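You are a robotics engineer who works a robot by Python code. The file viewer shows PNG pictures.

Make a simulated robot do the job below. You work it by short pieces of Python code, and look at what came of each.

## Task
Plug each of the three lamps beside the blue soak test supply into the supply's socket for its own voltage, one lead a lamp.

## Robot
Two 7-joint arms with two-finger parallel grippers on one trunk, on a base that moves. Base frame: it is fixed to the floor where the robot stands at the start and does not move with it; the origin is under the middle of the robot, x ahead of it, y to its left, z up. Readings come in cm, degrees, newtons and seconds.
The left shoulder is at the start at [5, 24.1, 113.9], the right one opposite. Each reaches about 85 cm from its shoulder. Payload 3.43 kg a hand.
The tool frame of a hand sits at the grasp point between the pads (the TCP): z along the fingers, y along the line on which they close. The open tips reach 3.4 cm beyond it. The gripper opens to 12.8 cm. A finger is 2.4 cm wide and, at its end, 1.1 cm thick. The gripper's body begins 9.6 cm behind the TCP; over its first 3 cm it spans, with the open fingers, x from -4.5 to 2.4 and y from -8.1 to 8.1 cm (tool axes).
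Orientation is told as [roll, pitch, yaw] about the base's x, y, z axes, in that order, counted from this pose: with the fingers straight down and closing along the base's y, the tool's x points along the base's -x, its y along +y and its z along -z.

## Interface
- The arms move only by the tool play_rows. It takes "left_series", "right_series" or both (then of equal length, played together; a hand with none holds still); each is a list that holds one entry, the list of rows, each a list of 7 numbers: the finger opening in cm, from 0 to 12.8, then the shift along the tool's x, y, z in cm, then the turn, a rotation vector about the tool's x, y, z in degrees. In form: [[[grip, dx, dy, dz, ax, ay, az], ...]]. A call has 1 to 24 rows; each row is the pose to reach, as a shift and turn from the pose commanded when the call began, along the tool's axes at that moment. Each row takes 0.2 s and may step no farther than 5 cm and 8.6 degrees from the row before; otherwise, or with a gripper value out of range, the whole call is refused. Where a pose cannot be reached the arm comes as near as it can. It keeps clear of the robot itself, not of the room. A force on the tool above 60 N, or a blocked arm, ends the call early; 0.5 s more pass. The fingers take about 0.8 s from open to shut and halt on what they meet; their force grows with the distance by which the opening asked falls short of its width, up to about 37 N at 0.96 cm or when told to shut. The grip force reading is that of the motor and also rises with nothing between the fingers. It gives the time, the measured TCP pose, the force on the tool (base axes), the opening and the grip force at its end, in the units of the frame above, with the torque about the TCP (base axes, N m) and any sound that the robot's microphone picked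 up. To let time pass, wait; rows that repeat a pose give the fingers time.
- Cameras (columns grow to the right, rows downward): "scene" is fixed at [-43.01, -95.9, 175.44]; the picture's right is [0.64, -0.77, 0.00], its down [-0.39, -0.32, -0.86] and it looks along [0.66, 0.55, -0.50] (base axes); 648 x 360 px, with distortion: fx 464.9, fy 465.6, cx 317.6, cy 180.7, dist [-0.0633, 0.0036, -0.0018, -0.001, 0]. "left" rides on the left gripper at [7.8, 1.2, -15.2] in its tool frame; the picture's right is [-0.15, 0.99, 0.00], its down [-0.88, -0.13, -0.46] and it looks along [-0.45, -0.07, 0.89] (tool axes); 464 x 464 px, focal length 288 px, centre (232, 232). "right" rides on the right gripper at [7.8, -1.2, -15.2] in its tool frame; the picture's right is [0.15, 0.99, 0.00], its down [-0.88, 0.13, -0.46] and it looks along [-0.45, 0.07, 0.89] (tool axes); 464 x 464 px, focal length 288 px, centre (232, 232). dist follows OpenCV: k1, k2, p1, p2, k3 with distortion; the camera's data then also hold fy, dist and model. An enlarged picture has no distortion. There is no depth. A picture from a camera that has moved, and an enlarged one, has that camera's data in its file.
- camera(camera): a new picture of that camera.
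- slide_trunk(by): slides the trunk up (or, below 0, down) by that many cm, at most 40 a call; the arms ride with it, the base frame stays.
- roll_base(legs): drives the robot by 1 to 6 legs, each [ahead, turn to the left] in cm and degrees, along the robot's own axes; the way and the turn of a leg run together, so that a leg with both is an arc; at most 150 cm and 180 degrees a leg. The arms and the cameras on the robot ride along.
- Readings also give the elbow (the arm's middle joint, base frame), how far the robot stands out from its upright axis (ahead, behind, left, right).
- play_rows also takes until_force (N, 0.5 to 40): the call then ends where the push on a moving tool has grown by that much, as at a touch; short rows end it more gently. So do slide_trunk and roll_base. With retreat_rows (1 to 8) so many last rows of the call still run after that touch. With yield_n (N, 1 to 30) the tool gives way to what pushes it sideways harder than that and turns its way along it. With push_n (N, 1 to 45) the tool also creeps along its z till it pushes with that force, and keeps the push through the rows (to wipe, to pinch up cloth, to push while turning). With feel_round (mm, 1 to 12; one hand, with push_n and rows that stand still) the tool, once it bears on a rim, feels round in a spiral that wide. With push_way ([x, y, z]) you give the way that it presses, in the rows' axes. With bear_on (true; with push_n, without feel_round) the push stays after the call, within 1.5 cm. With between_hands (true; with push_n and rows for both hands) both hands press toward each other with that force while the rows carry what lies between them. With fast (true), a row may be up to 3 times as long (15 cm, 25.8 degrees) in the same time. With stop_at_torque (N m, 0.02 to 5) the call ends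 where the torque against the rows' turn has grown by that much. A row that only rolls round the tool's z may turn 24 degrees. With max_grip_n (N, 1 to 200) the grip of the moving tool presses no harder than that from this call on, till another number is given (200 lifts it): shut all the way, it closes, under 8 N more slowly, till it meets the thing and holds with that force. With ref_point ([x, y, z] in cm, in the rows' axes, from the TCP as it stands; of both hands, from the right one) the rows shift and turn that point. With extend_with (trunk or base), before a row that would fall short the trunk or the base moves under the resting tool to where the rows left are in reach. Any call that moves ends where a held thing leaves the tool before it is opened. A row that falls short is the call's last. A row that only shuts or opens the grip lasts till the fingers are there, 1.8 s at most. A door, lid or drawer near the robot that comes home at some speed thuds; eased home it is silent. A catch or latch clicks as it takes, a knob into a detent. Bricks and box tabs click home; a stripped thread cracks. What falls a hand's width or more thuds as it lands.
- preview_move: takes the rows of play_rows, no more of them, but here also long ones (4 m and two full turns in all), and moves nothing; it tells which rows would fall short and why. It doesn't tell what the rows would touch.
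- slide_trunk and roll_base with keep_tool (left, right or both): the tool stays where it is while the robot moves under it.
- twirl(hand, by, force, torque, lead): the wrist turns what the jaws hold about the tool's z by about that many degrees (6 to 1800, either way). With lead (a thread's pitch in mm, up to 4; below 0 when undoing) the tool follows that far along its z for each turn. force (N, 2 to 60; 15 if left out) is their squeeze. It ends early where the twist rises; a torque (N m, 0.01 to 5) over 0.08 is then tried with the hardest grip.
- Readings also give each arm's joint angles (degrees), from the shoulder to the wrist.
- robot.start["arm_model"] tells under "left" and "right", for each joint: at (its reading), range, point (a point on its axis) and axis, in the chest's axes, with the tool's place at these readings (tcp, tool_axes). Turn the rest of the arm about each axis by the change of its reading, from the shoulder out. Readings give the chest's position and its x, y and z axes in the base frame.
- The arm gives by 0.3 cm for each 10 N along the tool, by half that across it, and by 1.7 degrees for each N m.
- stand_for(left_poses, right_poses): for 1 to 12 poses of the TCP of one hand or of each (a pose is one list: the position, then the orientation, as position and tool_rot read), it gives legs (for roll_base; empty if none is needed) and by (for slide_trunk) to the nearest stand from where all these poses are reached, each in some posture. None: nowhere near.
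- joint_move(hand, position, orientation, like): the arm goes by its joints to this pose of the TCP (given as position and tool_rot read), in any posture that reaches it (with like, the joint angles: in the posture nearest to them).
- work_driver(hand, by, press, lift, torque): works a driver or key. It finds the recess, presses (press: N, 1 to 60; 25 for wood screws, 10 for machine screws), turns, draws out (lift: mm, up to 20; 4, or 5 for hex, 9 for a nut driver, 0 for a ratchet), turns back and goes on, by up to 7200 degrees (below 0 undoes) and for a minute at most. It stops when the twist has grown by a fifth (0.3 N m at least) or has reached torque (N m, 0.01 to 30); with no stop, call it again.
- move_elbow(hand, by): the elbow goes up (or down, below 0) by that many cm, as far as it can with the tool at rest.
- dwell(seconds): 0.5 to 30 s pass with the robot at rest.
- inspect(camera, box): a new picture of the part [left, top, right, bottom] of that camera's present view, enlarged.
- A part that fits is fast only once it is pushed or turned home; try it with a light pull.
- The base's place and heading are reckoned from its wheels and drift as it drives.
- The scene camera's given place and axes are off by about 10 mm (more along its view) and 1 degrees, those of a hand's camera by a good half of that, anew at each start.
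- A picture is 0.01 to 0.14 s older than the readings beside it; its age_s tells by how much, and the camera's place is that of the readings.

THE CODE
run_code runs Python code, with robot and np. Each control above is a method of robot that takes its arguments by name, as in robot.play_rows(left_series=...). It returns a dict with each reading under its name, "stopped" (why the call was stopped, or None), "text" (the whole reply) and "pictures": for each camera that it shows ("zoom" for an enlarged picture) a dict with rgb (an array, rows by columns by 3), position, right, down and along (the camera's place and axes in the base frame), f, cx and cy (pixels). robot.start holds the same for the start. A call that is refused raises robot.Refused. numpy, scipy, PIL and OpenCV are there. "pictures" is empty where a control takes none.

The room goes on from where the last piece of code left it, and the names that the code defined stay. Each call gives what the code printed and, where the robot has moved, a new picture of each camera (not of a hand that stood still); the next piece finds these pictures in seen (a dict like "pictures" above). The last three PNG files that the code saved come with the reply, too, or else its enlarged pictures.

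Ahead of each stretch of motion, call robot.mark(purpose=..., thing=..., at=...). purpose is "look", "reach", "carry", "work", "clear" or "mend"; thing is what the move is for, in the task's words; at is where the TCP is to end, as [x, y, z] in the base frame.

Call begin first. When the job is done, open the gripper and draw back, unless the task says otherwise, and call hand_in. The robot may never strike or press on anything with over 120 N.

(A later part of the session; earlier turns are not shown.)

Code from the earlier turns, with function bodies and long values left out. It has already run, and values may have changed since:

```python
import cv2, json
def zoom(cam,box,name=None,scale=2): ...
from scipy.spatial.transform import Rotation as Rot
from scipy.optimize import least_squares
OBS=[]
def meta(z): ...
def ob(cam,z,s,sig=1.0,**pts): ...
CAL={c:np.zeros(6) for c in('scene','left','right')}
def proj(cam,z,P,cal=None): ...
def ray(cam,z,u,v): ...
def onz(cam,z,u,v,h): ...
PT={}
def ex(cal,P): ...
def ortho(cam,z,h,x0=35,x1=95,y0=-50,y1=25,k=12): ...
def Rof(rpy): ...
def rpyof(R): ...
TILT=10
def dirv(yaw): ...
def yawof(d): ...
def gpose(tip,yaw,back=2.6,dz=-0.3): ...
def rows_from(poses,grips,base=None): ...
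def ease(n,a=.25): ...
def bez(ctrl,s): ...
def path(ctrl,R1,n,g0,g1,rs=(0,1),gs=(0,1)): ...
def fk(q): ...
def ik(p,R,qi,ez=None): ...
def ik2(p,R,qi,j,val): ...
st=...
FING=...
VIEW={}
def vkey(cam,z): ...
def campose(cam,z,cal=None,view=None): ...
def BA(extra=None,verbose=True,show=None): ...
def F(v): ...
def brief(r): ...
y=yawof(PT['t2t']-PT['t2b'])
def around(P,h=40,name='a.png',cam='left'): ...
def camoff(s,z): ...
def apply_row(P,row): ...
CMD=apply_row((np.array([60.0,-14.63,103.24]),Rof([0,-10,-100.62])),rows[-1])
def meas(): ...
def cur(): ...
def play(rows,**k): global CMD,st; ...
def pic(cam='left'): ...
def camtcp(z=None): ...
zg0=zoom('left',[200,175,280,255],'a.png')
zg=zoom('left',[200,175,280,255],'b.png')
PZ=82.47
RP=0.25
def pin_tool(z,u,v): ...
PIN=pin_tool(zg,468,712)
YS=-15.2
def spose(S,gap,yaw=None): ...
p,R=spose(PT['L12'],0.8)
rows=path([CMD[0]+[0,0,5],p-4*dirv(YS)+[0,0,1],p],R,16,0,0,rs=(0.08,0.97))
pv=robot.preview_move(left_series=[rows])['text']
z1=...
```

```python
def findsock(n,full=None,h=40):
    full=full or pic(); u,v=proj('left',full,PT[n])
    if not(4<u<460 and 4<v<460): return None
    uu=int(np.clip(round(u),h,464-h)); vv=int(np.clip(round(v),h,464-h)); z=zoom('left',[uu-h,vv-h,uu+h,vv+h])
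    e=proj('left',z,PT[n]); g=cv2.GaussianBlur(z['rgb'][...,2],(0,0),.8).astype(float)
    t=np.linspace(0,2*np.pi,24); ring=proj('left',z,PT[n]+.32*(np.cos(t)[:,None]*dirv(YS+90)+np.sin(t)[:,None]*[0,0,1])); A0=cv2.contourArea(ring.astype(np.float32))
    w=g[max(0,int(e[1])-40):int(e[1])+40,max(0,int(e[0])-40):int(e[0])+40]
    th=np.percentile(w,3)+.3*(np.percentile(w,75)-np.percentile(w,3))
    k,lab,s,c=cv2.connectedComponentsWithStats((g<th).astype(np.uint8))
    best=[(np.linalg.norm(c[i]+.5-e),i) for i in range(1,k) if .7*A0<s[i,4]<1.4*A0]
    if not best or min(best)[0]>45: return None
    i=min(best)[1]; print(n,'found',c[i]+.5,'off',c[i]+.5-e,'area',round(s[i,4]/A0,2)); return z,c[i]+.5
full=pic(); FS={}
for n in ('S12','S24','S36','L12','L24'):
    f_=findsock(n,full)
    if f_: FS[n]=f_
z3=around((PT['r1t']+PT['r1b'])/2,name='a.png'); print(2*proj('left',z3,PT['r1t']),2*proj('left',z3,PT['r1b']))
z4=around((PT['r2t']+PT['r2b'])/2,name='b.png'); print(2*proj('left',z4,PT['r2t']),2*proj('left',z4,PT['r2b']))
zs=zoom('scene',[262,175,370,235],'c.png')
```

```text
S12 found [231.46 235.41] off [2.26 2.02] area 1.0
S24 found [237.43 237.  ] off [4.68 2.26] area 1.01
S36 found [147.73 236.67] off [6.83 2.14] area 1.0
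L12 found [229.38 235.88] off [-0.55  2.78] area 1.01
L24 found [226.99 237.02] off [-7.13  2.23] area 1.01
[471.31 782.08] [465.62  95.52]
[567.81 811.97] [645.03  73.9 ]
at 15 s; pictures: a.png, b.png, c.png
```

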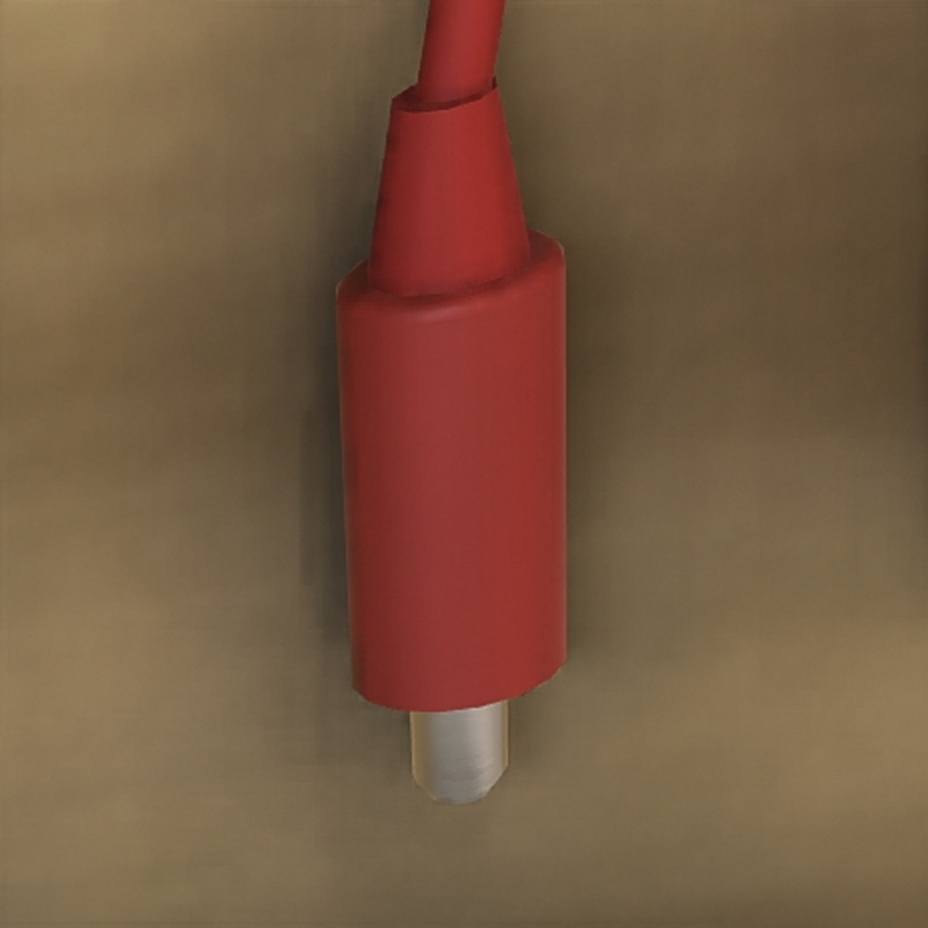

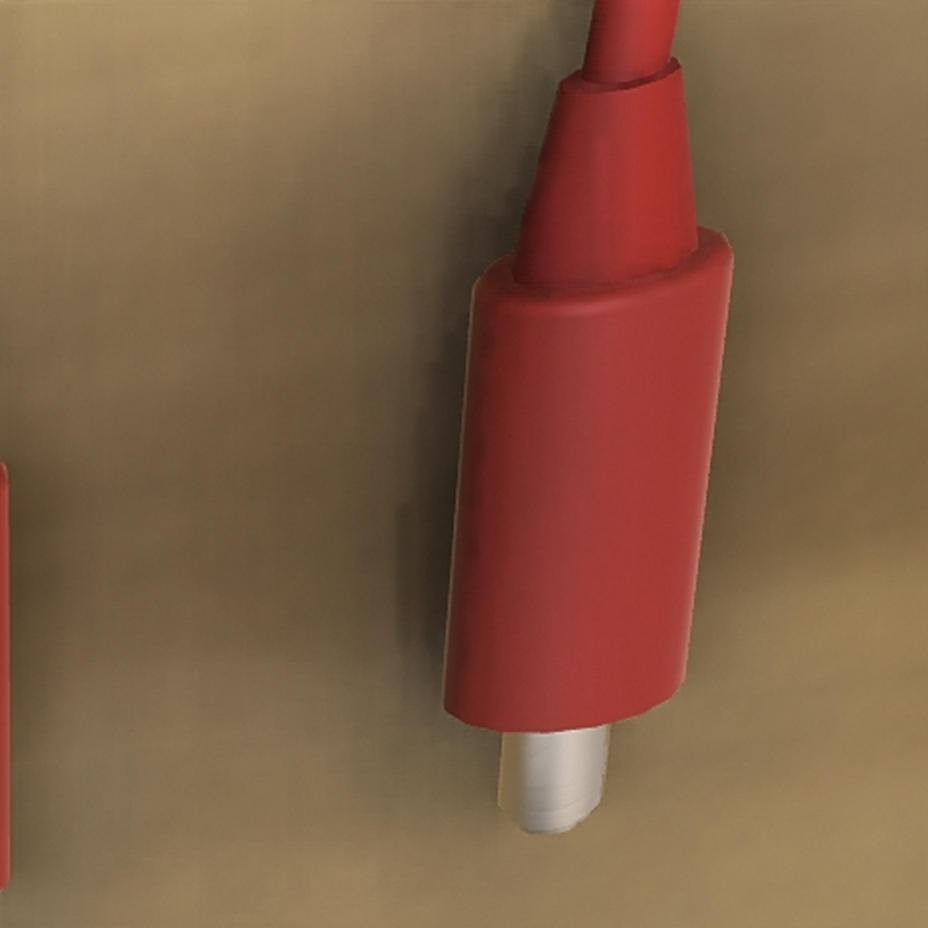

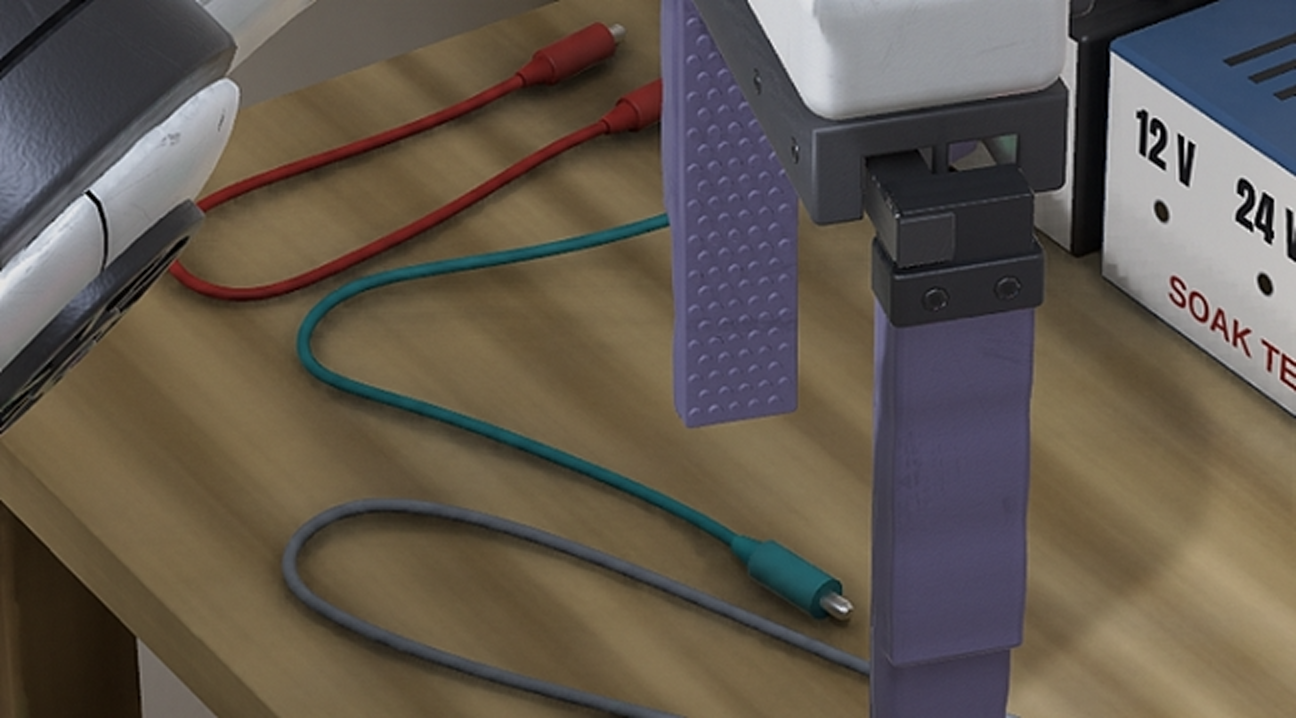

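```python
import inspect as _i
for n,(z,c) in FS.items(): ob('left',z,1,sig=.6,**{n:tuple(c)})
ob('left',z3,2,sig=2,r1t=(461,794),r1b=(444,90)); ob('left',z4,2,sig=2,r2t=(548,823),r2b=(621,73))
VS=np.array([.08,.08,.08,.08,.08,.08])
def BA(extra=None,verbose=True,show=None):
    names=sorted({o[2] for o in OBS}); G={}
    for o in OBS: G.setdefault(vkey(o[0],o[1]),[]).append(o)
    keys=list(G); x0=[CAL[c] for c in('scene','left','right','drift')]+[PT[n] for n in names]+[VIEW.get(k,np.zeros(6)) for k in keys]
    x0=np.concatenate(x0); N=21+3*len(names)
    A={k:(np.array([names.index(o[2]) for o in G[k]]),np.array([[o[1]['f'],o[1]['cx']-o[3],o[1]['cy']-o[4],o[5]] for o in G[k]])) for k in keys}
    def un(x): return {'scene':x[:6],'left':x[6:12],'right':x[12:18],'drift':x[18:21]},x[21:N].reshape(-1,3),x[N:].reshape(-1,6)
    def f(x):
        cal,P,V=un(x); r=[]
        for k,v in zip(keys,V):
            p,R=campose(k[0],G[k][0][1],cal,v); i,a=A[k]; q=(P[i]-p)@R
            r.append(((a[:,:1]*q[:,:2]/q[:,2:]+a[:,1:3])/a[:,3:]).ravel())
        for z,X,uv in FING: r.append((proj('left',z,X,cal)-np.array(uv)/2)/4)
        r+=[cal['scene']/[1,1,1.5,.8,.8,.8],cal['drift'],(V/VS).ravel()]
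        for c in('left','right'): r.append(cal[c]/[.4,.4,.6,.45,.45,.45])
        if extra: r.append(np.array(extra(cal,dict(zip(names,P)))))
        return np.concatenate(r)
    s=least_squares(f,x0,loss='soft_l1',f_scale=2)
    cal,P,V=un(s.x); CAL.update(cal); PT.update(dict(zip(names,P))); VIEW.update(dict(zip(keys,V)))
    if verbose:
        print(cal)
        for i,n in enumerate(names):
            if (show is None and len(n)==3) or (show and n in show): print(n,PT[n])
        res=s.fun[:2*len(OBS)].reshape(-1,2); print('rms',np.sqrt((res**2).mean()),'fing',s.fun[2*len(OBS):2*len(OBS)+2*len(FING)])
        for o,r_ in zip([o for k in keys for o in G[k]],res):
            if np.abs(r_).max()>2: print('big',o[0],o[2],r_)
        for k in keys[-4:]: print(k,VIEW[k],campose(k[0],G[k][0][1],cal,VIEW[k])[0]-campose(k[0],G[k][0][1],cal)[0],campose(k[0],G[k][0][1],cal,VIEW[k])[0])
BA(ex)
```

```text
{'scene': array([-0.01,  0.38,  1.54, -0.61, -0.56,  0.35]), 'left': array([-0.45,  0.15, -0.15,  0.24,  0.11,  0.5 ]), 'right': array([-0.1 , -0.06,  0.62,  0.2 ,  0.12, -0.11]), 'drift': array([-0.3 ,  0.23,  0.65])}
L12 [75.33 -6.87 85.71]
L24 [77.8   2.4  85.75]
L36 [ 67.43 -36.09  85.71]
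S12 [ 73.26 -14.51  85.71]
S24 [ 72.01 -19.16  85.71]
S36 [ 70.75 -23.81  85.71]
S48 [ 69.49 -28.46  85.71]
Sbl [ 74.02 -11.91  81.93]
Sbr [ 68.82 -31.1   81.99]
g1b [ 50.85 -26.72  82.36]
g1t [ 52.03 -31.07  82.37]
g2b [ 54.71 -25.64  82.36]
g2t [ 55.9  -29.98  82.38]
r1b [70.32  4.98 82.41]
r1t [74.81  4.52 82.37]
r2b [70.75  8.95 82.37]
r2t [75.18  8.45 82.42]
t1b [ 55.96 -13.01  82.48]
t1t [ 55.08 -17.48  82.4 ]
t2b [ 59.95 -13.8   82.38]
t2t [ 59.1  -18.25  82.41]
rms 0.5320087431010954 fing [-0.14 -0.12  0.26  0.73 -0.38 -1.01 -0.44  0.63]
('left', np.float64(49.54), np.float64(-15.72), np.float64(131.6)) [ 0.02 -0.   -0.05 -0.01  0.05 -0.07] [-0.    0.03  0.04] [ 49.28 -16.07 131.84]
('left', np.float64(62.96), np.float64(-4.81), np.float64(116.87)) [ 0.03  0.04 -0.01 -0.02  0.    0.04] [ 0.02 -0.03  0.03] [ 62.54  -4.73 117.1 ]
('left', np.float64(62.95), np.float64(-5.55), np.float64(101.01)) [ 0.02 -0.02  0.06  0.    0.   -0.01] [ 0.01 -0.02 -0.06] [ 62.52  -5.46 101.15]
('left', np.float64(62.13), np.float64(-2.04), np.float64(102.4)) [ 0.01 -0.01 -0.04  0.02 -0.02  0.06] [-0.03  0.02  0.03] [ 61.95  -2.45 102.62]
at 15 s; pictures: none, as the robot has not moved
```

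```python
def pnp(FS):
    def f(v):
        r=[]
        for n,(z,c) in FS.items():
            p,R=campose('left',z,None,v); q=(PT[n]-p)@R; r+=list((z['f']*q[:2]/q[2]+[z['cx'],z['cy']]-c)/.8)
        return r+list(v/VS)
    s=least_squares(f,np.zeros(6)); print('pnp',s.x,'res',s.fun[:-6]); return s.x
def pinoff(z,u,v,S,HC,view):
    p,R=campose('left',z,None,view); d=R@[(u/2-z['cx'])/z['f'],(v/2-z['cy'])/z['f'],1]; c=p-d*HC/d[2]
    e=S-c; o=np.array([e@dirv(YS)-RP,e@dirv(YS+90),e[2]]); print('gap, left, up',o); return o
YS=-15.15
o=pinoff(z1,465,481,PT['L12'],16.96,pnp(FS))
def line(pts,g=0,R=None):
    R=CMD[1] if R is None else R
    return rows_from([(CMD[0]+a*dirv(YS)+b*dirv(YS+90)+[0,0,c],R) for a,b,c in pts],[g]*len(pts))
if abs(o[1])<.3 and abs(o[2])<.2 and .4<o[0]<1.1:
    robot.mark(purpose='work',thing='teal plug into the 12 V lamp',at=F(CMD[0]+(o[0]+.95)*dirv(YS)))
    P0=CMD[0].copy()
    play(line([(.15,o[1],o[2])]+[(a,o[1],o[2]) for a in np.linspace(.35,o[0]+1.0,8)]),until_force=6)
    print('advance',(meas()[0]-P0)@dirv(YS),(camtcp()-P0)@dirv(YS))
    z5=zoom('left',[200,195,280,275],'a.png')
```

```text
pnp [ 0.   -0.02 -0.04  0.01 -0.    0.05] res [ 0.1   0.09 -0.1  -0.14 -0.07 -0.11  0.01 -0.05  0.07  0.17]
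gap, left, up [0.71 0.06 0.05]
stopped stopped in row 9 (left hand): the force on the tool changed by as much as was asked; the commanded pose now lies on the row's line, as far along as the tool got | t 17.2 pos [72.71, -6.07, 88.78] rot [0.1, -10.0, -15.1] F [0.4, 1.0, -1.3] T [0.01, 0.01, 0.01] w 1.08 gf 37.5
  q [110.3, 55.9, -119.5, 104.1, 88.7, -71.1, 65.7] elbow [60.74, 23.02, 119.42] v 38.5
  > left joints allow a turn about the tool's z of: [230.0, -100.0]
  > stopped in row 9 (left hand): the force on the tool changed by as much as was asked; the commanded pose now lies on the row's line, as far along as the tool got
  cmd [72.79 -6.04 88.86] [ -0.  -10.  -15.2] meas-cmd [-0.08 -0.03 -0.08] cam-cmd [0.08 0.03 0.08]
advance 1.1383876786250828 1.2889212113100486
at 17 s; pictures: scene, left, a.png
```

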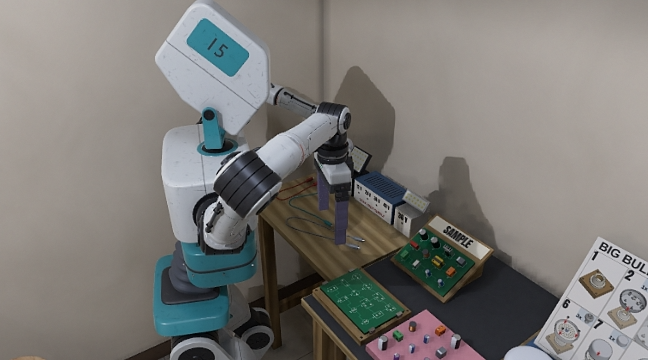

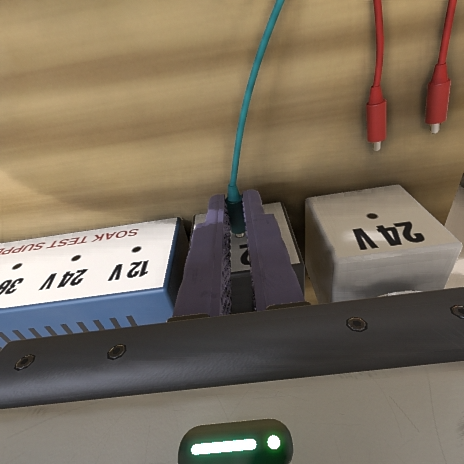

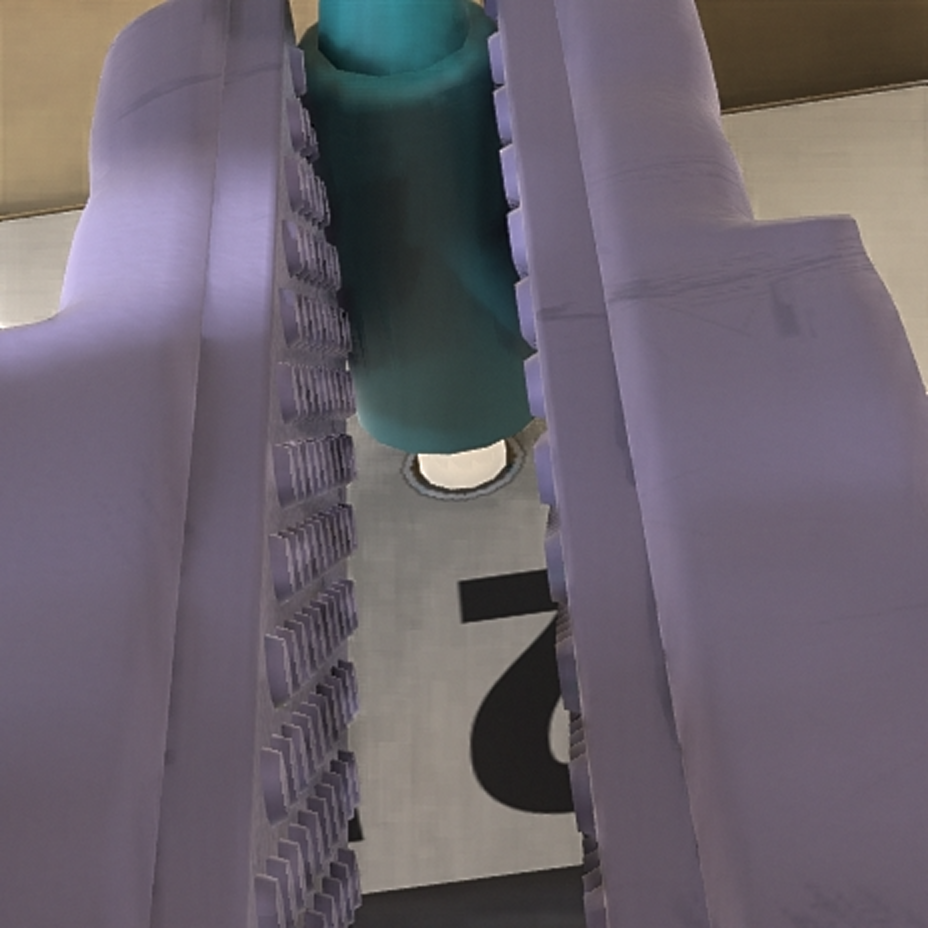

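```python
def where(names):
    full=pic(); FS={}
    for n in names:
        f_=findsock(n,full)
        if f_: FS[n]=f_
    return pnp(FS)
v=where(['S12','S24','S36','L24']); o=pinoff(z5,465,481,PT['L12'],16.96,v)
play(line([(a,0,0) for a in (.2,.4,.55,.7,.8)]),until_force=20)
v=where(['S12','S24','S36','L24'])
z6=zoom('left',[200,195,280,275],'a.png'); o=pinoff(z6,465,481,PT['L12'],16.96,v)
```

```text
S12 found [235.27 240.62] off [1.76 7.16] area 1.03
S24 found [232.4  238.63] off [1.24 7.29] area 1.03
S36 found [ 99.48 240.5 ] off [0.35 7.32] area 1.03
L24 found [233.46 238.67] off [3.73 7.26] area 1.04
pnp [-0.03 -0.08  0.03  0.03  0.01  0.  ] res [-0.12  0.08 -0.17 -0.06  0.24 -0.07 -0.   -0.07]
gap, left, up [-0.39  0.01 -0.02]
stopped None | t 18.6 pos [73.11, -6.18, 89.06] rot [0.2, -9.0, -15.4] F [-10.2, 2.7, 2.1] T [0.07, 0.29, 0.0] w 1.08 gf 36.9
  q [109.8, 55.2, -119.1, 102.4, 90.0, -71.6, 64.2] elbow [61.29, 22.82, 119.19] v 38.5
  > left joints allow a turn about the tool's z of: [230.0, -100.0]
  cmd [73.57 -6.25 88.86] [ -0.  -10.  -15.2] meas-cmd [-0.46  0.07  0.2 ] cam-cmd [-0.56  0.16  0.1 ]
S12 found [236.9  239.47] off [4.85 6.92] area 1.03
S24 found [238.17 239.1 ] off [4.44 7.4 ] area 1.03
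S36 found [ 91.65 242.6 ] off [3.63 7.78] area 1.02
L24 found [239.87 237.41] off [8.07 5.58] area 1.04
pnp [-0.07 -0.07  0.04  0.03 -0.02  0.05] res [ 0.07  0.09 -0.21 -0.1   0.12 -0.2  -0.08  0.09]
gap, left, up [-0.39 -0.   -0.21]
at 19 s; pictures: scene, a.png
```

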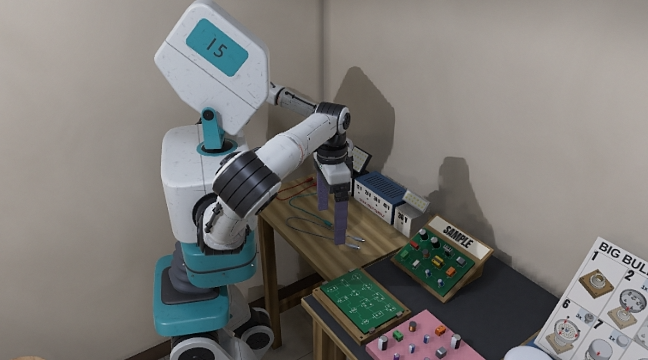

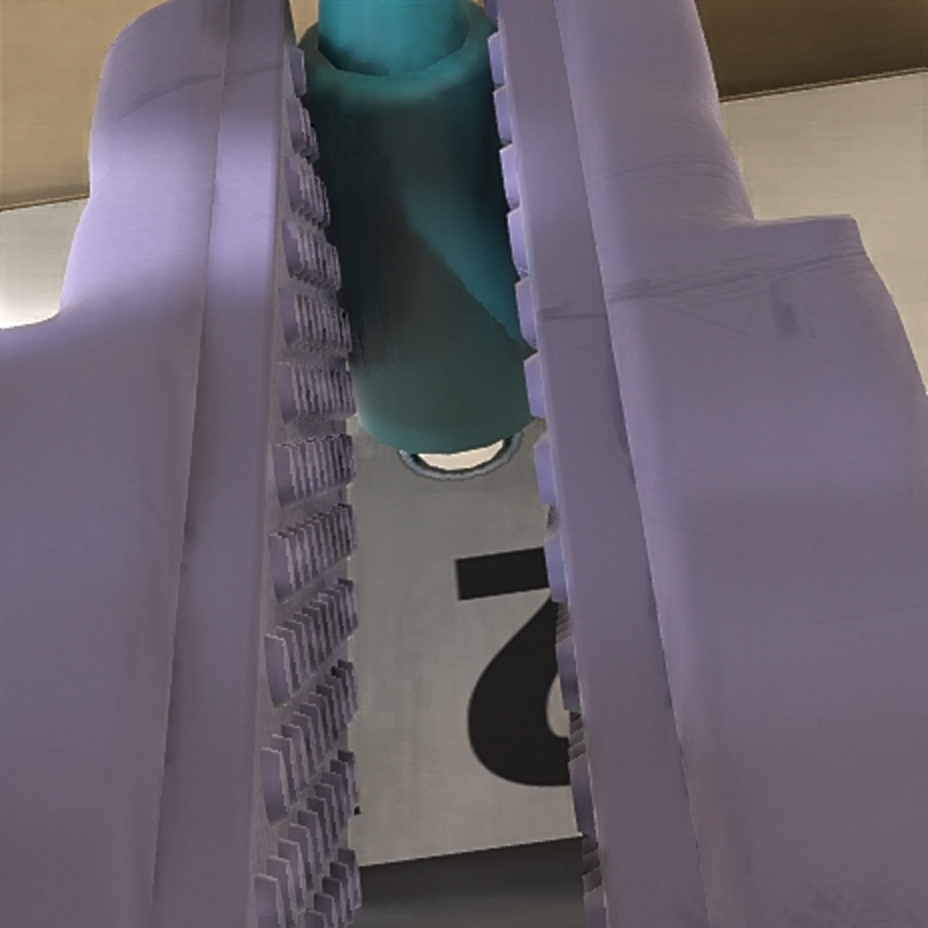

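```python
def projv(z,P,v):
    p,R=campose('left',z,None,v); q=(np.array(P)-p)@R; return 2*(z['f']*q[:2]/q[2]+[z['cx'],z['cy']])
e=projv(z6,PT['L12'],v); print(e)
if abs(e[1]-440)<8:
    play(line([(a,0,0) for a in (.2,.4,.6,.8)],R=Rof([0,-10.8,YS])),until_force=15)
    v=where(['S12','S24','S36','L24'])
    z6=zoom('left',[200,195,280,275],'a.png'); print(projv(z6,PT['L12'],v))
```

```text
[459.77 443.38]
stopped None | t 19.7 pos [73.51, -6.34, 88.91] rot [0.3, -9.0, -15.5] F [-20.6, 5.6, 2.5] T [0.15, 0.53, 0.1] w 1.08 gf 37.3
  q [109.3, 54.7, -118.8, 101.1, 90.2, -71.6, 63.4] elbow [61.42, 22.63, 119.52] v 38.3
  > left joints allow a turn about the tool's z of: [230.0, -100.0]
  > heard: snap
  cmd [74.34 -6.46 88.86] [  0.   -10.8  -15.15] meas-cmd [-0.83  0.12  0.05] cam-cmd [-0.84  0.13  0.06]
S12 found [231.29 244.22] off [ 0.24 12.47] area 1.02
S24 found [234.36 245.85] off [ 1.28 12.29] area 1.02
S36 found [ 72.42 245.31] off [ 1.81 11.88] area 1.02
L24 found [227.18 246.29] off [-3.02 14.24] area 1.03
pnp [ 0.01 -0.15 -0.05  0.05  0.   -0.01] res [ 0.16  0.13 -0.19 -0.11  0.01 -0.03  0.04 -0.22]
[451.13 388.22]
at 20 s; pictures: scene, left, a.png
```

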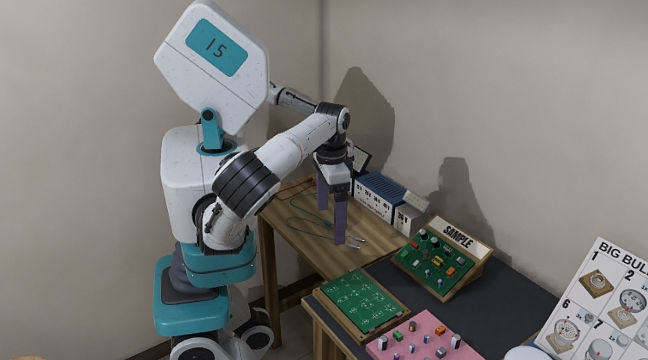

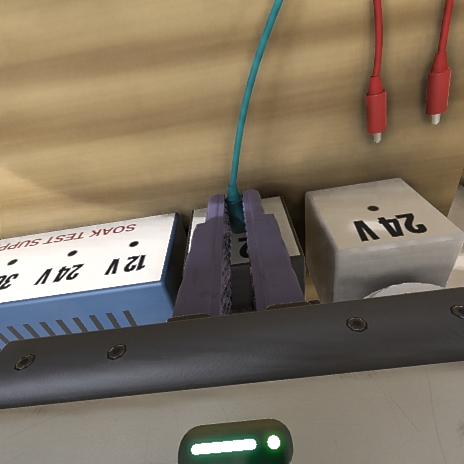

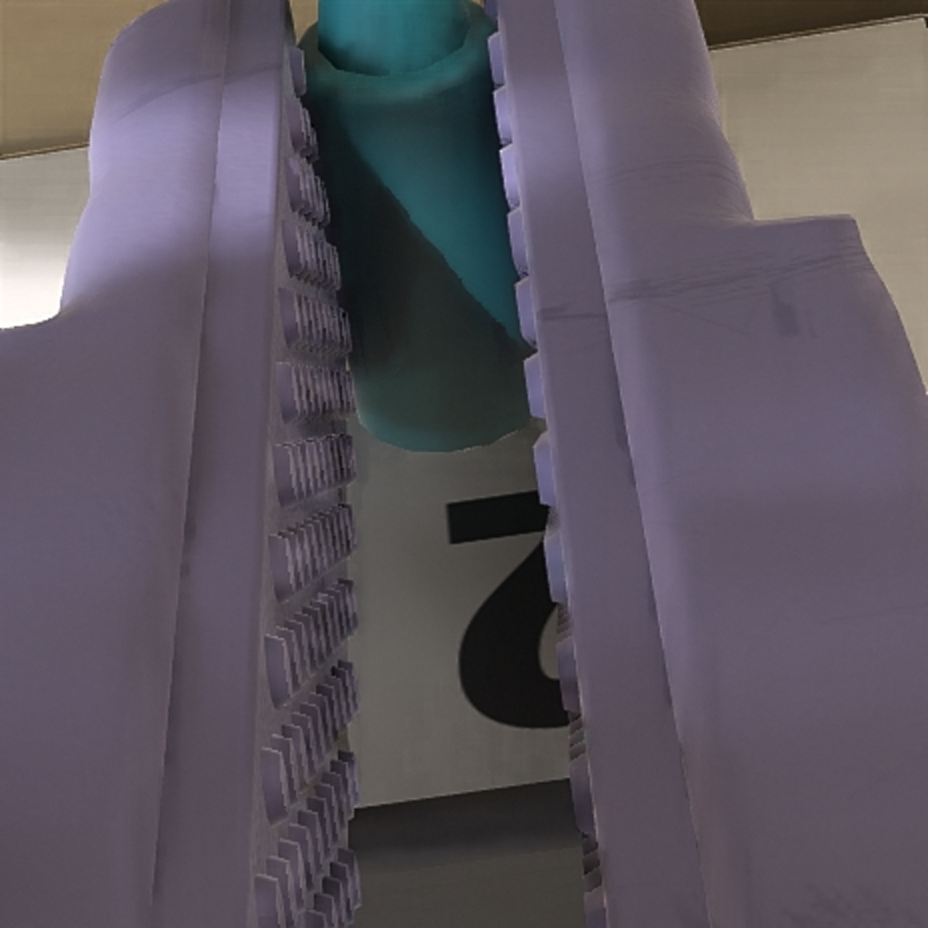

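```python
robot.mark(purpose='work',thing='light pull on the teal plug in the 12 V lamp',at=F(CMD[0]-1.08*dirv(YS)))
play(rows_from([(CMD[0]-a*dirv(YS),Rof([0,t,YS])) for a,t in ((.5,-10.4),(.9,-10),(1.08,-10))],[0]*3))
v=where(['S12','S24','L24'])
z6=zoom('left',[200,195,280,275],'a.png'); print(projv(z6,PT['L12'],v))
zs=zoom('scene',[262,175,370,235],'c.png')
```

```text
stopped None | t 20.5 pos [73.49, -6.32, 88.89] rot [0.0, -9.6, -15.2] F [-1.1, -0.9, -2.9] T [-0.01, 0.09, 0.0] w 1.08 gf 36.7
  q [109.4, 55.5, -118.6, 102.4, 89.4, -71.4, 64.3] elbow [61.05, 22.7, 119.34] v 38.3
  > left joints allow a turn about the tool's z of: [230.0, -100.0]
  cmd [73.3  -6.18 88.86] [ -0.   -10.   -15.15] meas-cmd [ 0.19 -0.14  0.03] cam-cmd [ 0.13 -0.09  0.04]
S12 found [225.97 239.77] off [-4.    6.92] area 1.02
S24 found [229.81 238.7 ] off [-3.92  7.63] area 1.02
L24 found [229.42 240.35] off [-5.48  5.79] area 1.03
pnp [ 0.05 -0.07 -0.01  0.03  0.02  0.06] res [-0.05  0.1   0.02 -0.39  0.1   0.17]
[451.02 388.75]
at 21 s; pictures: scene, a.png, c.png
```

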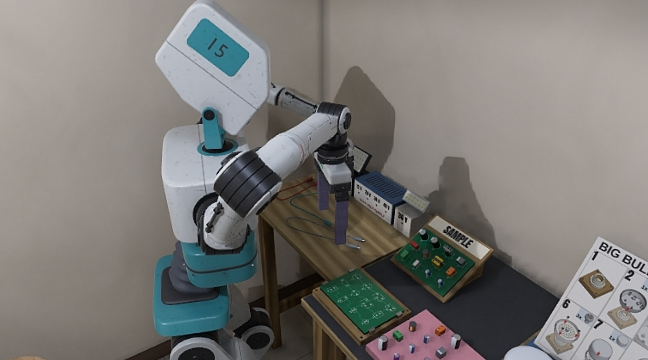

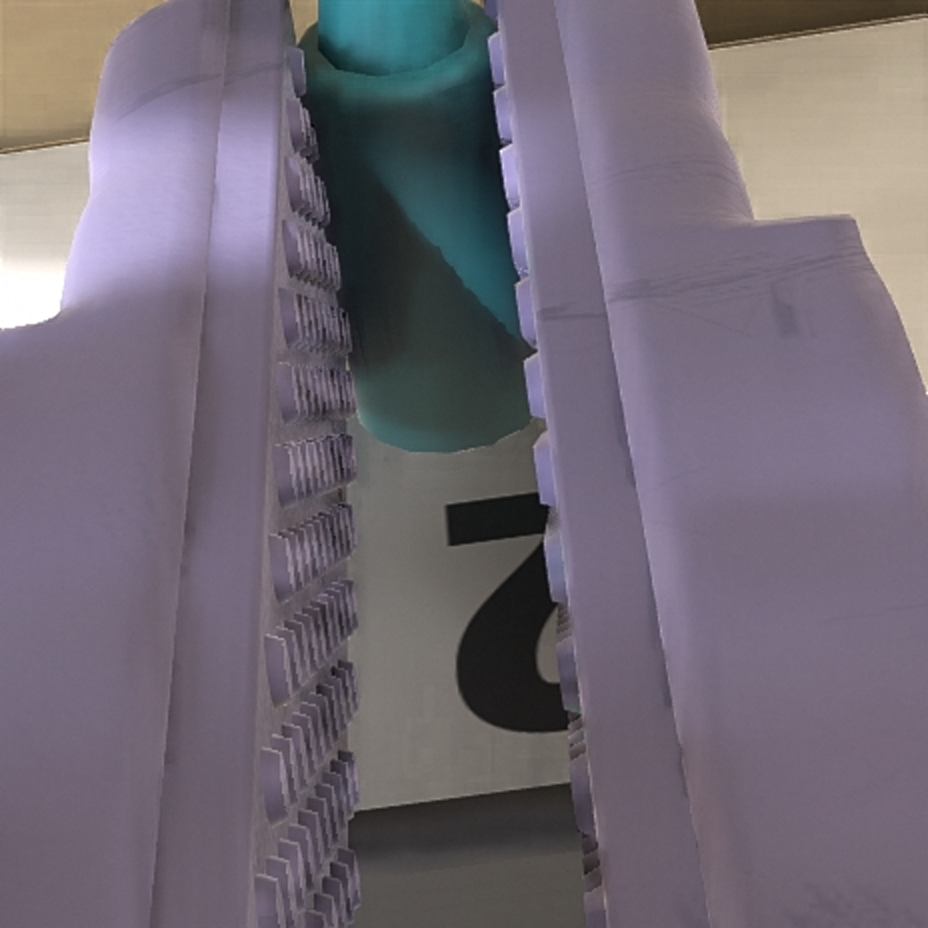

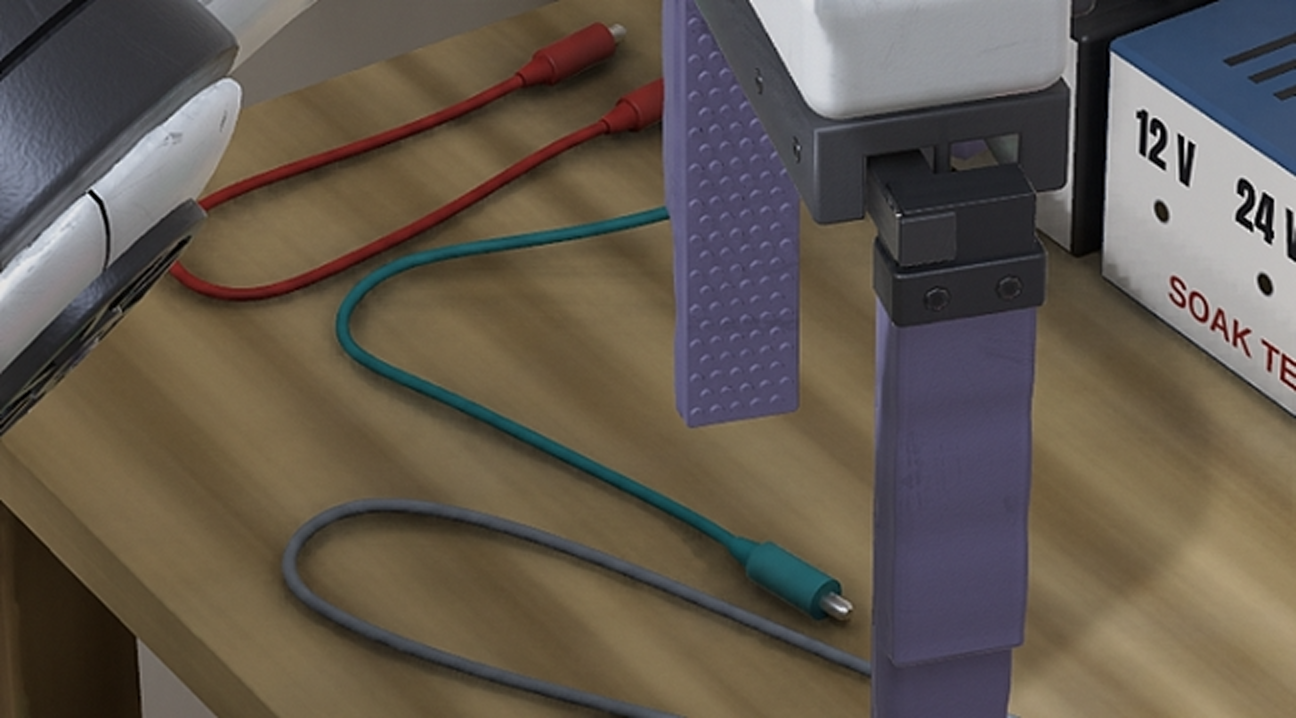

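```python
play(line([(-.25,0,0),(-.25,0,0)]))
v=where(['S12','S24','L24'])
z6=zoom('left',[200,195,280,275],'a.png'); print(projv(z6,PT['L12'],v))
print(2*proj('scene',zs,PT['t1t']),2*proj('scene',zs,PT['t1b']))
```

```text
stopped None | t 21.0 pos [73.47, -6.31, 88.88] rot [-0.2, -10.1, -15.0] F [2.3, -2.7, -4.4] T [-0.07, 0.04, -0.06] w 1.08 gf 37.1
  q [109.5, 55.8, -118.6, 102.9, 88.8, -71.2, 64.8] elbow [61.18, 23.21, 119.26] v 38.8
  > left joints allow a turn about the tool's z of: [230.0, -100.0]
  cmd [73.06 -6.12 88.86] [ -0.   -10.   -15.15] meas-cmd [ 0.41 -0.19  0.02] cam-cmd [ 0.36 -0.14 -0.01]
S12 found [232.12 233.07] off [-1.54 -0.59] area 1.02
S24 found [230.8 231.2] off [-0.2  -0.48] area 1.01
L24 found [224.41 230.32] off [-5.42 -0.04] area 1.02
pnp [ 0.03  0.   -0.06 -0.    0.    0.  ] res [ 0.24  0.14 -0.26 -0.12  0.07 -0.02]
[451.99 389.06]
[850.29 621.09] [746.89 543.36]
at 21 s; pictures: scene, a.png
```

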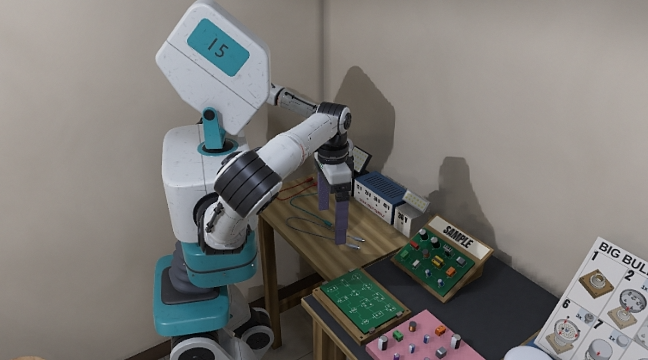

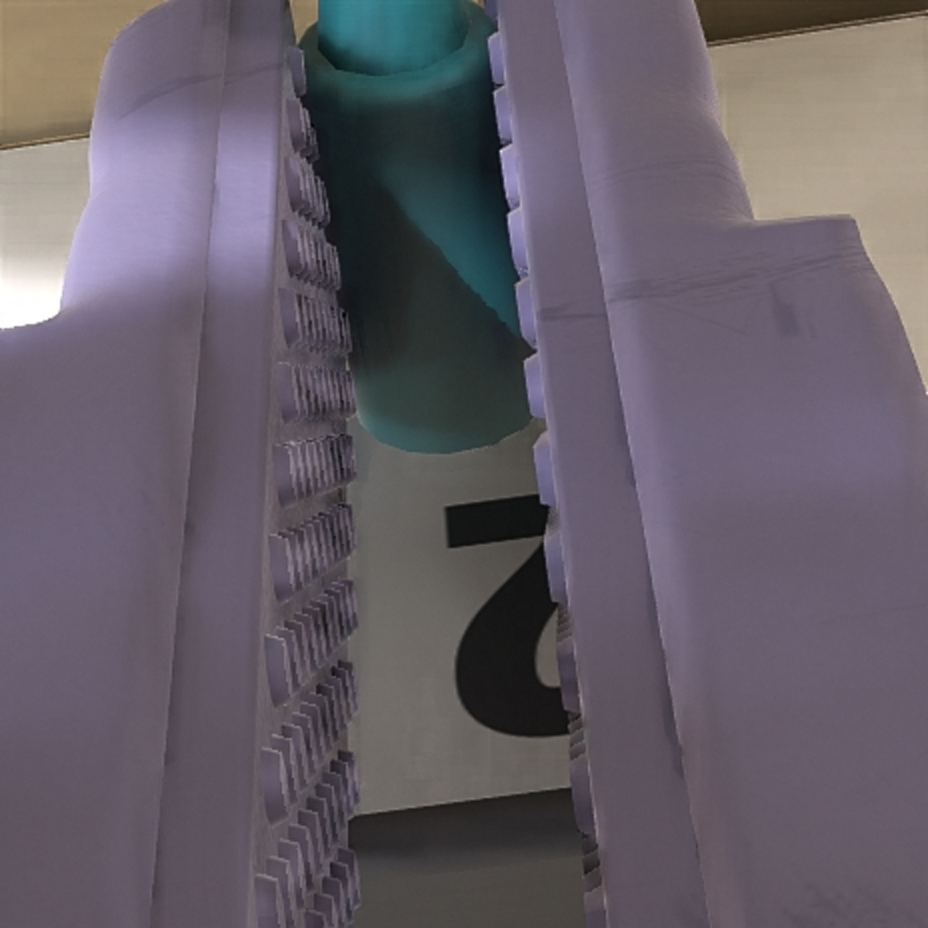

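```python
PZ=82.39
tt=onz('scene',zs,850/2,610/2,PZ); tb=onz('scene',zs,730/2,543/2,PZ); y=yawof(tt-tb); print(tt,tb,y)
GZ=85.49
def gp(tip,yaw):
    p,R=gpose(tip,yaw); p[2]=GZ; return p,R
p,R=gp(tt,y); p=p+0.7*dirv(y+90)
robot.mark(purpose='clear',thing='teal plug in the 12 V lamp',at=F(CMD[0]))
play([[3.2,0,0,0,0,0,0]])
robot.mark(purpose='reach',thing='teal lead, second plug',at=F(p))
rows=path([CMD[0]+[0,0,7]-.5*dirv(YS),p+[0,0,11],p+[0,0,3]],R,17,3.2,4.4,rs=(.12,.98))
pv=robot.preview_move(left_series=[rows])['text']; print(pv)
if 'short' not in pv:
    play(rows)
    z1=around((tt+tb)/2,h=50,name='a.png'); print(2*proj('left',z1,tt),2*proj('left',z1,tb))
```

```text
[ 55.49 -17.14  82.39] [ 55.76 -12.55  82.39] -93.43119841410892
stopped None | t 22.2 pos [73.34, -6.12, 88.9] rot [-0.3, -10.0, -15.0] F [0.1, -0.5, 0.2] T [-0.05, 0.02, 0.01] w 3.19 gf 0.1
  q [109.4, 56.0, -118.5, 102.9, 88.9, -71.1, 64.7] elbow [61.05, 23.28, 119.0] v 38.8
  > left_mean force: [0.37, -0.42, -0.44]
  > left joints allow a turn about the tool's z of: [230.0, -100.0]
  cmd [73.06 -6.12 88.86] [ -0.   -10.   -15.15] meas-cmd [ 0.28 -0.    0.04] cam-cmd [ 0.19 -0.11  0.03]
every row is in reach
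stopped None | t 26.0 pos [56.49, -13.9, 88.53] rot [0.2, -10.0, -93.3] F [0.0, 0.3, 0.3] T [0.02, 0.02, 0.01] w 4.26 gf 0.0
  q [106.0, 48.1, -112.4, 121.9, 91.2, -65.9, 12.7] elbow [62.06, 19.01, 119.3] v 35.0
  > left joints allow a turn about the tool's z of: [180.0, -160.0]
  cmd [ 56.38 -13.99  88.49] [  0.   -10.   -93.43] meas-cmd [0.11 0.09 0.04] cam-cmd [0.06 0.15 0.27]
[501.7  679.45] [417.44 215.99]
at 26 s; pictures: scene, left, a.png
```

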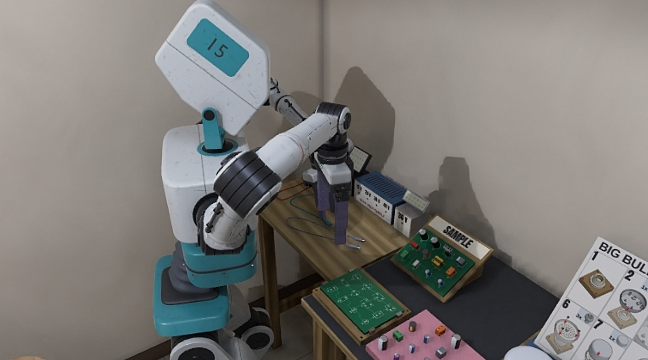

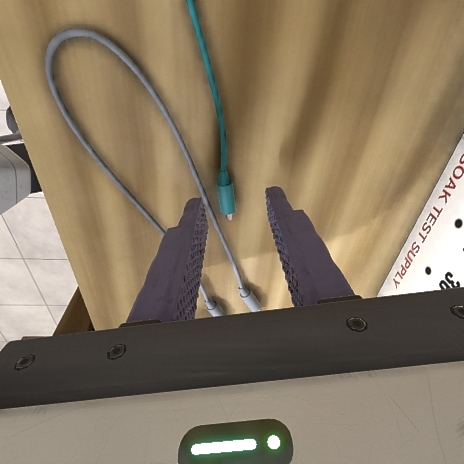

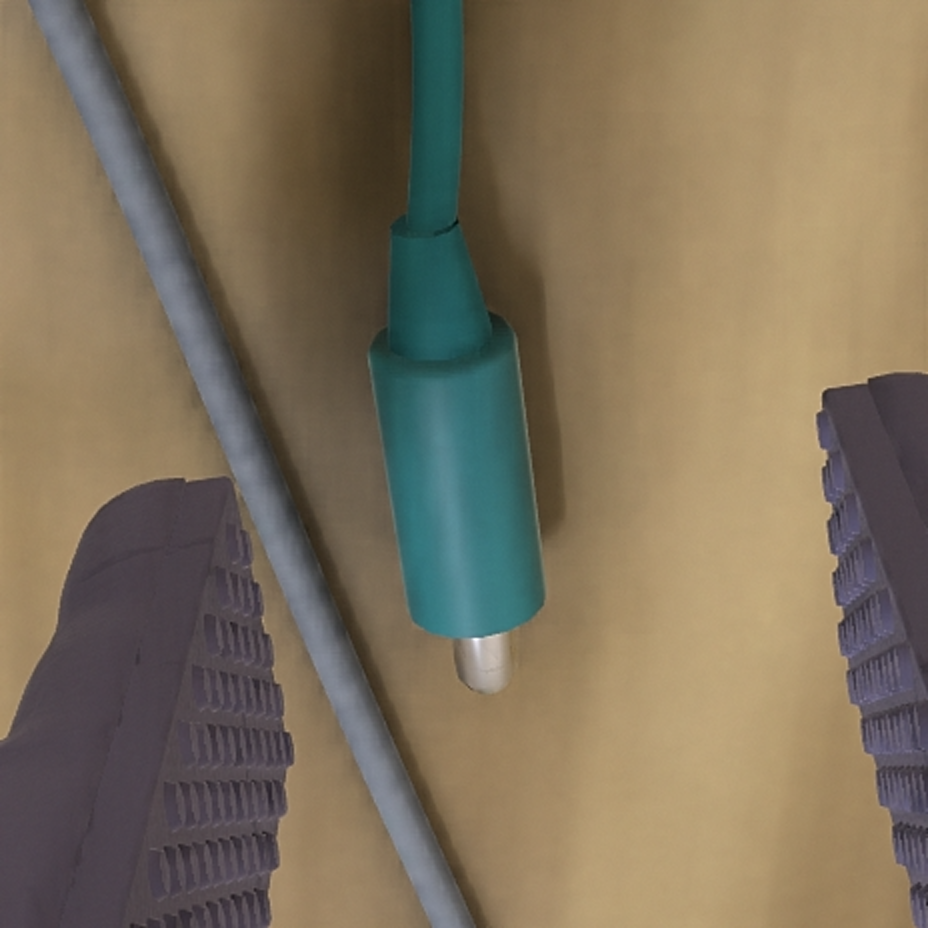

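```python
def onzv(z,u,v_,h,view):
    p,R=campose('left',z,None,view); d=R@[(u/2-z['cx'])/z['f'],(v_/2-z['cy'])/z['f'],1]; return p+d*(h-p[2])/d[2]
v=where(['S24','S36'])
tt=onzv(z1,487,688,PZ,v); tb=onzv(z1,425,226,PZ,v); y=yawof(tt-tb); print(tt,tb,y,np.linalg.norm(tt-tb))
for u_,v_ in ((450,928),(310,600),(255,475),(200,350),(148,225)):
    c=onzv(z1,u_,v_,PZ-.4,v)-tt; print(c@dirv(y),c@dirv(y+90))
print(campose('left',z1,None,v)[0],campose('left',z1)[0])
zoom('scene',[318,160,426,220],'a.png')
```

```text
S24 found [432.51 229.72] off [12.56 -3.56] area 1.06
S36 found [256.43 231.01] off [ 9.55 -1.81] area 1.05
pnp [-0.06  0.03  0.09 -0.02 -0.04 -0.01] res [-0.54  0.19  0.5  -0.16]
[ 55.25 -17.24  82.39] [ 55.72 -12.7   82.39] -95.85816854446055 4.5611430171272636
3.0924925710150575 -0.7010371474855314
-0.8903451448173987 -1.5026373039370176
-2.2305489449829787 -1.78627107728383
-3.4860207293483407 -2.051972606772113
-4.661592272280631 -2.2770199286435617
[ 57.62  -3.66 102.53] [ 57.69  -3.59 102.58]
at 26 s; pictures: a.png
```

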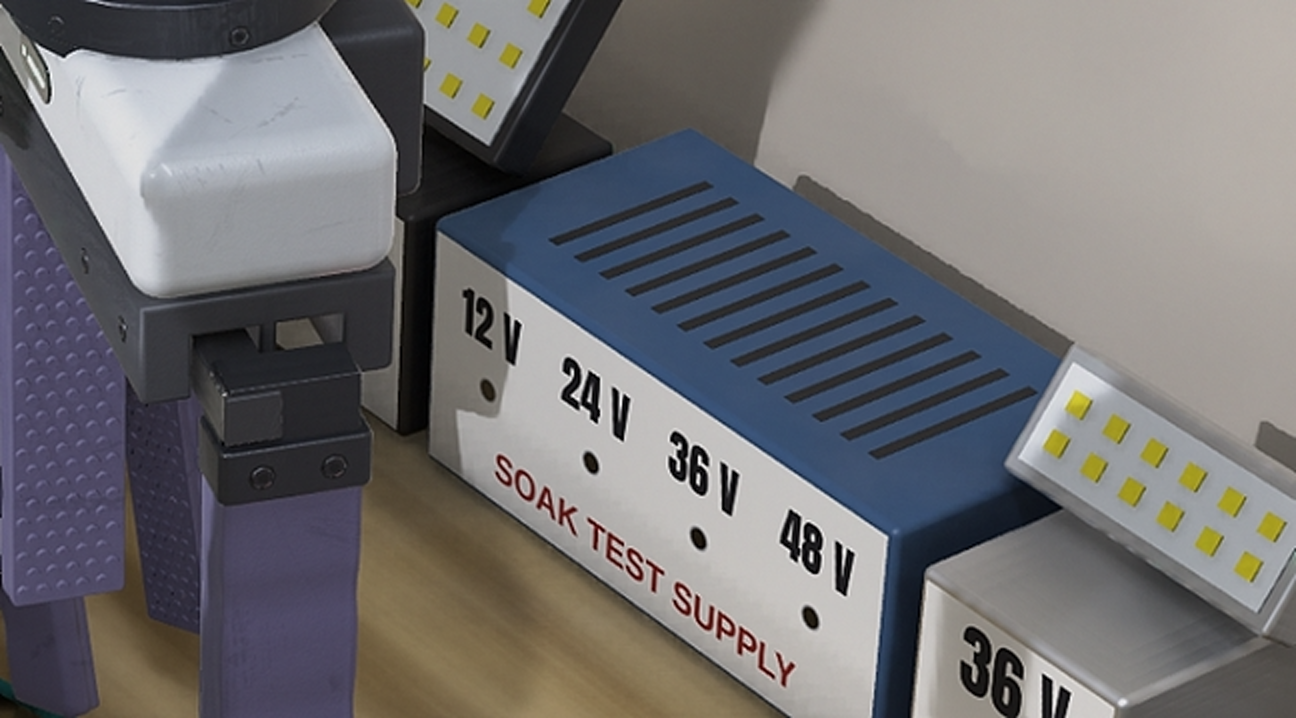

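```python
CMD=(CMD[0]+[.03,.08,.1],CMD[1])
p,R=gp(tt,y); p=p+0.45*dirv(y+90); print(p)
play(rows_from([(p+[0,0,h],R) for h in (2.4,1.6,.8,.25,.15,0)],[3.2,2.8,2.8,2.8,1.9,1.9]),until_force=5)
if not st['stopped']:
    play([[0,0,0,0,0,0,0]])
zg=zoom('left',[200,175,280,255],'b.png')
v=where(['S24','S36','S48']); print(campose('left',zg,None,v)[0],campose('left',zg)[0])
```

```text
[ 56.03 -14.11  85.49]
stopped stopped in row 6 (left hand): the force on the tool changed by as much as was asked; the commanded pose now lies on the row's line, as far along as the tool got | t 28.0 pos [56.03, -14.15, 85.98] rot [0.0, -10.0, -95.9] F [-1.5, 0.1, 1.7] T [0.01, 0.11, -0.01] w 1.88 gf 0.8
  q [103.3, 46.4, -114.8, 120.9, 88.0, -62.6, 11.5] elbow [62.6, 17.92, 118.07] v 34.1
  > left joints allow a turn about the tool's z of: [180.0, -160.0]
  > stopped in row 6 (left hand): the force on the tool changed by as much as was asked; the commanded pose now lies on the row's line, as far along as the tool got
  cmd [ 55.98 -14.2   85.93] [  0.  -10.  -95.9] meas-cmd [0.05 0.05 0.05] cam-cmd [-0.05 -0.05 -0.05]
pnp [0. 0. 0. 0. 0. 0.] res []
[57.7  -4.08 99.7 ] [57.7  -4.08 99.7 ]
at 28 s; pictures: scene, left, b.png
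```

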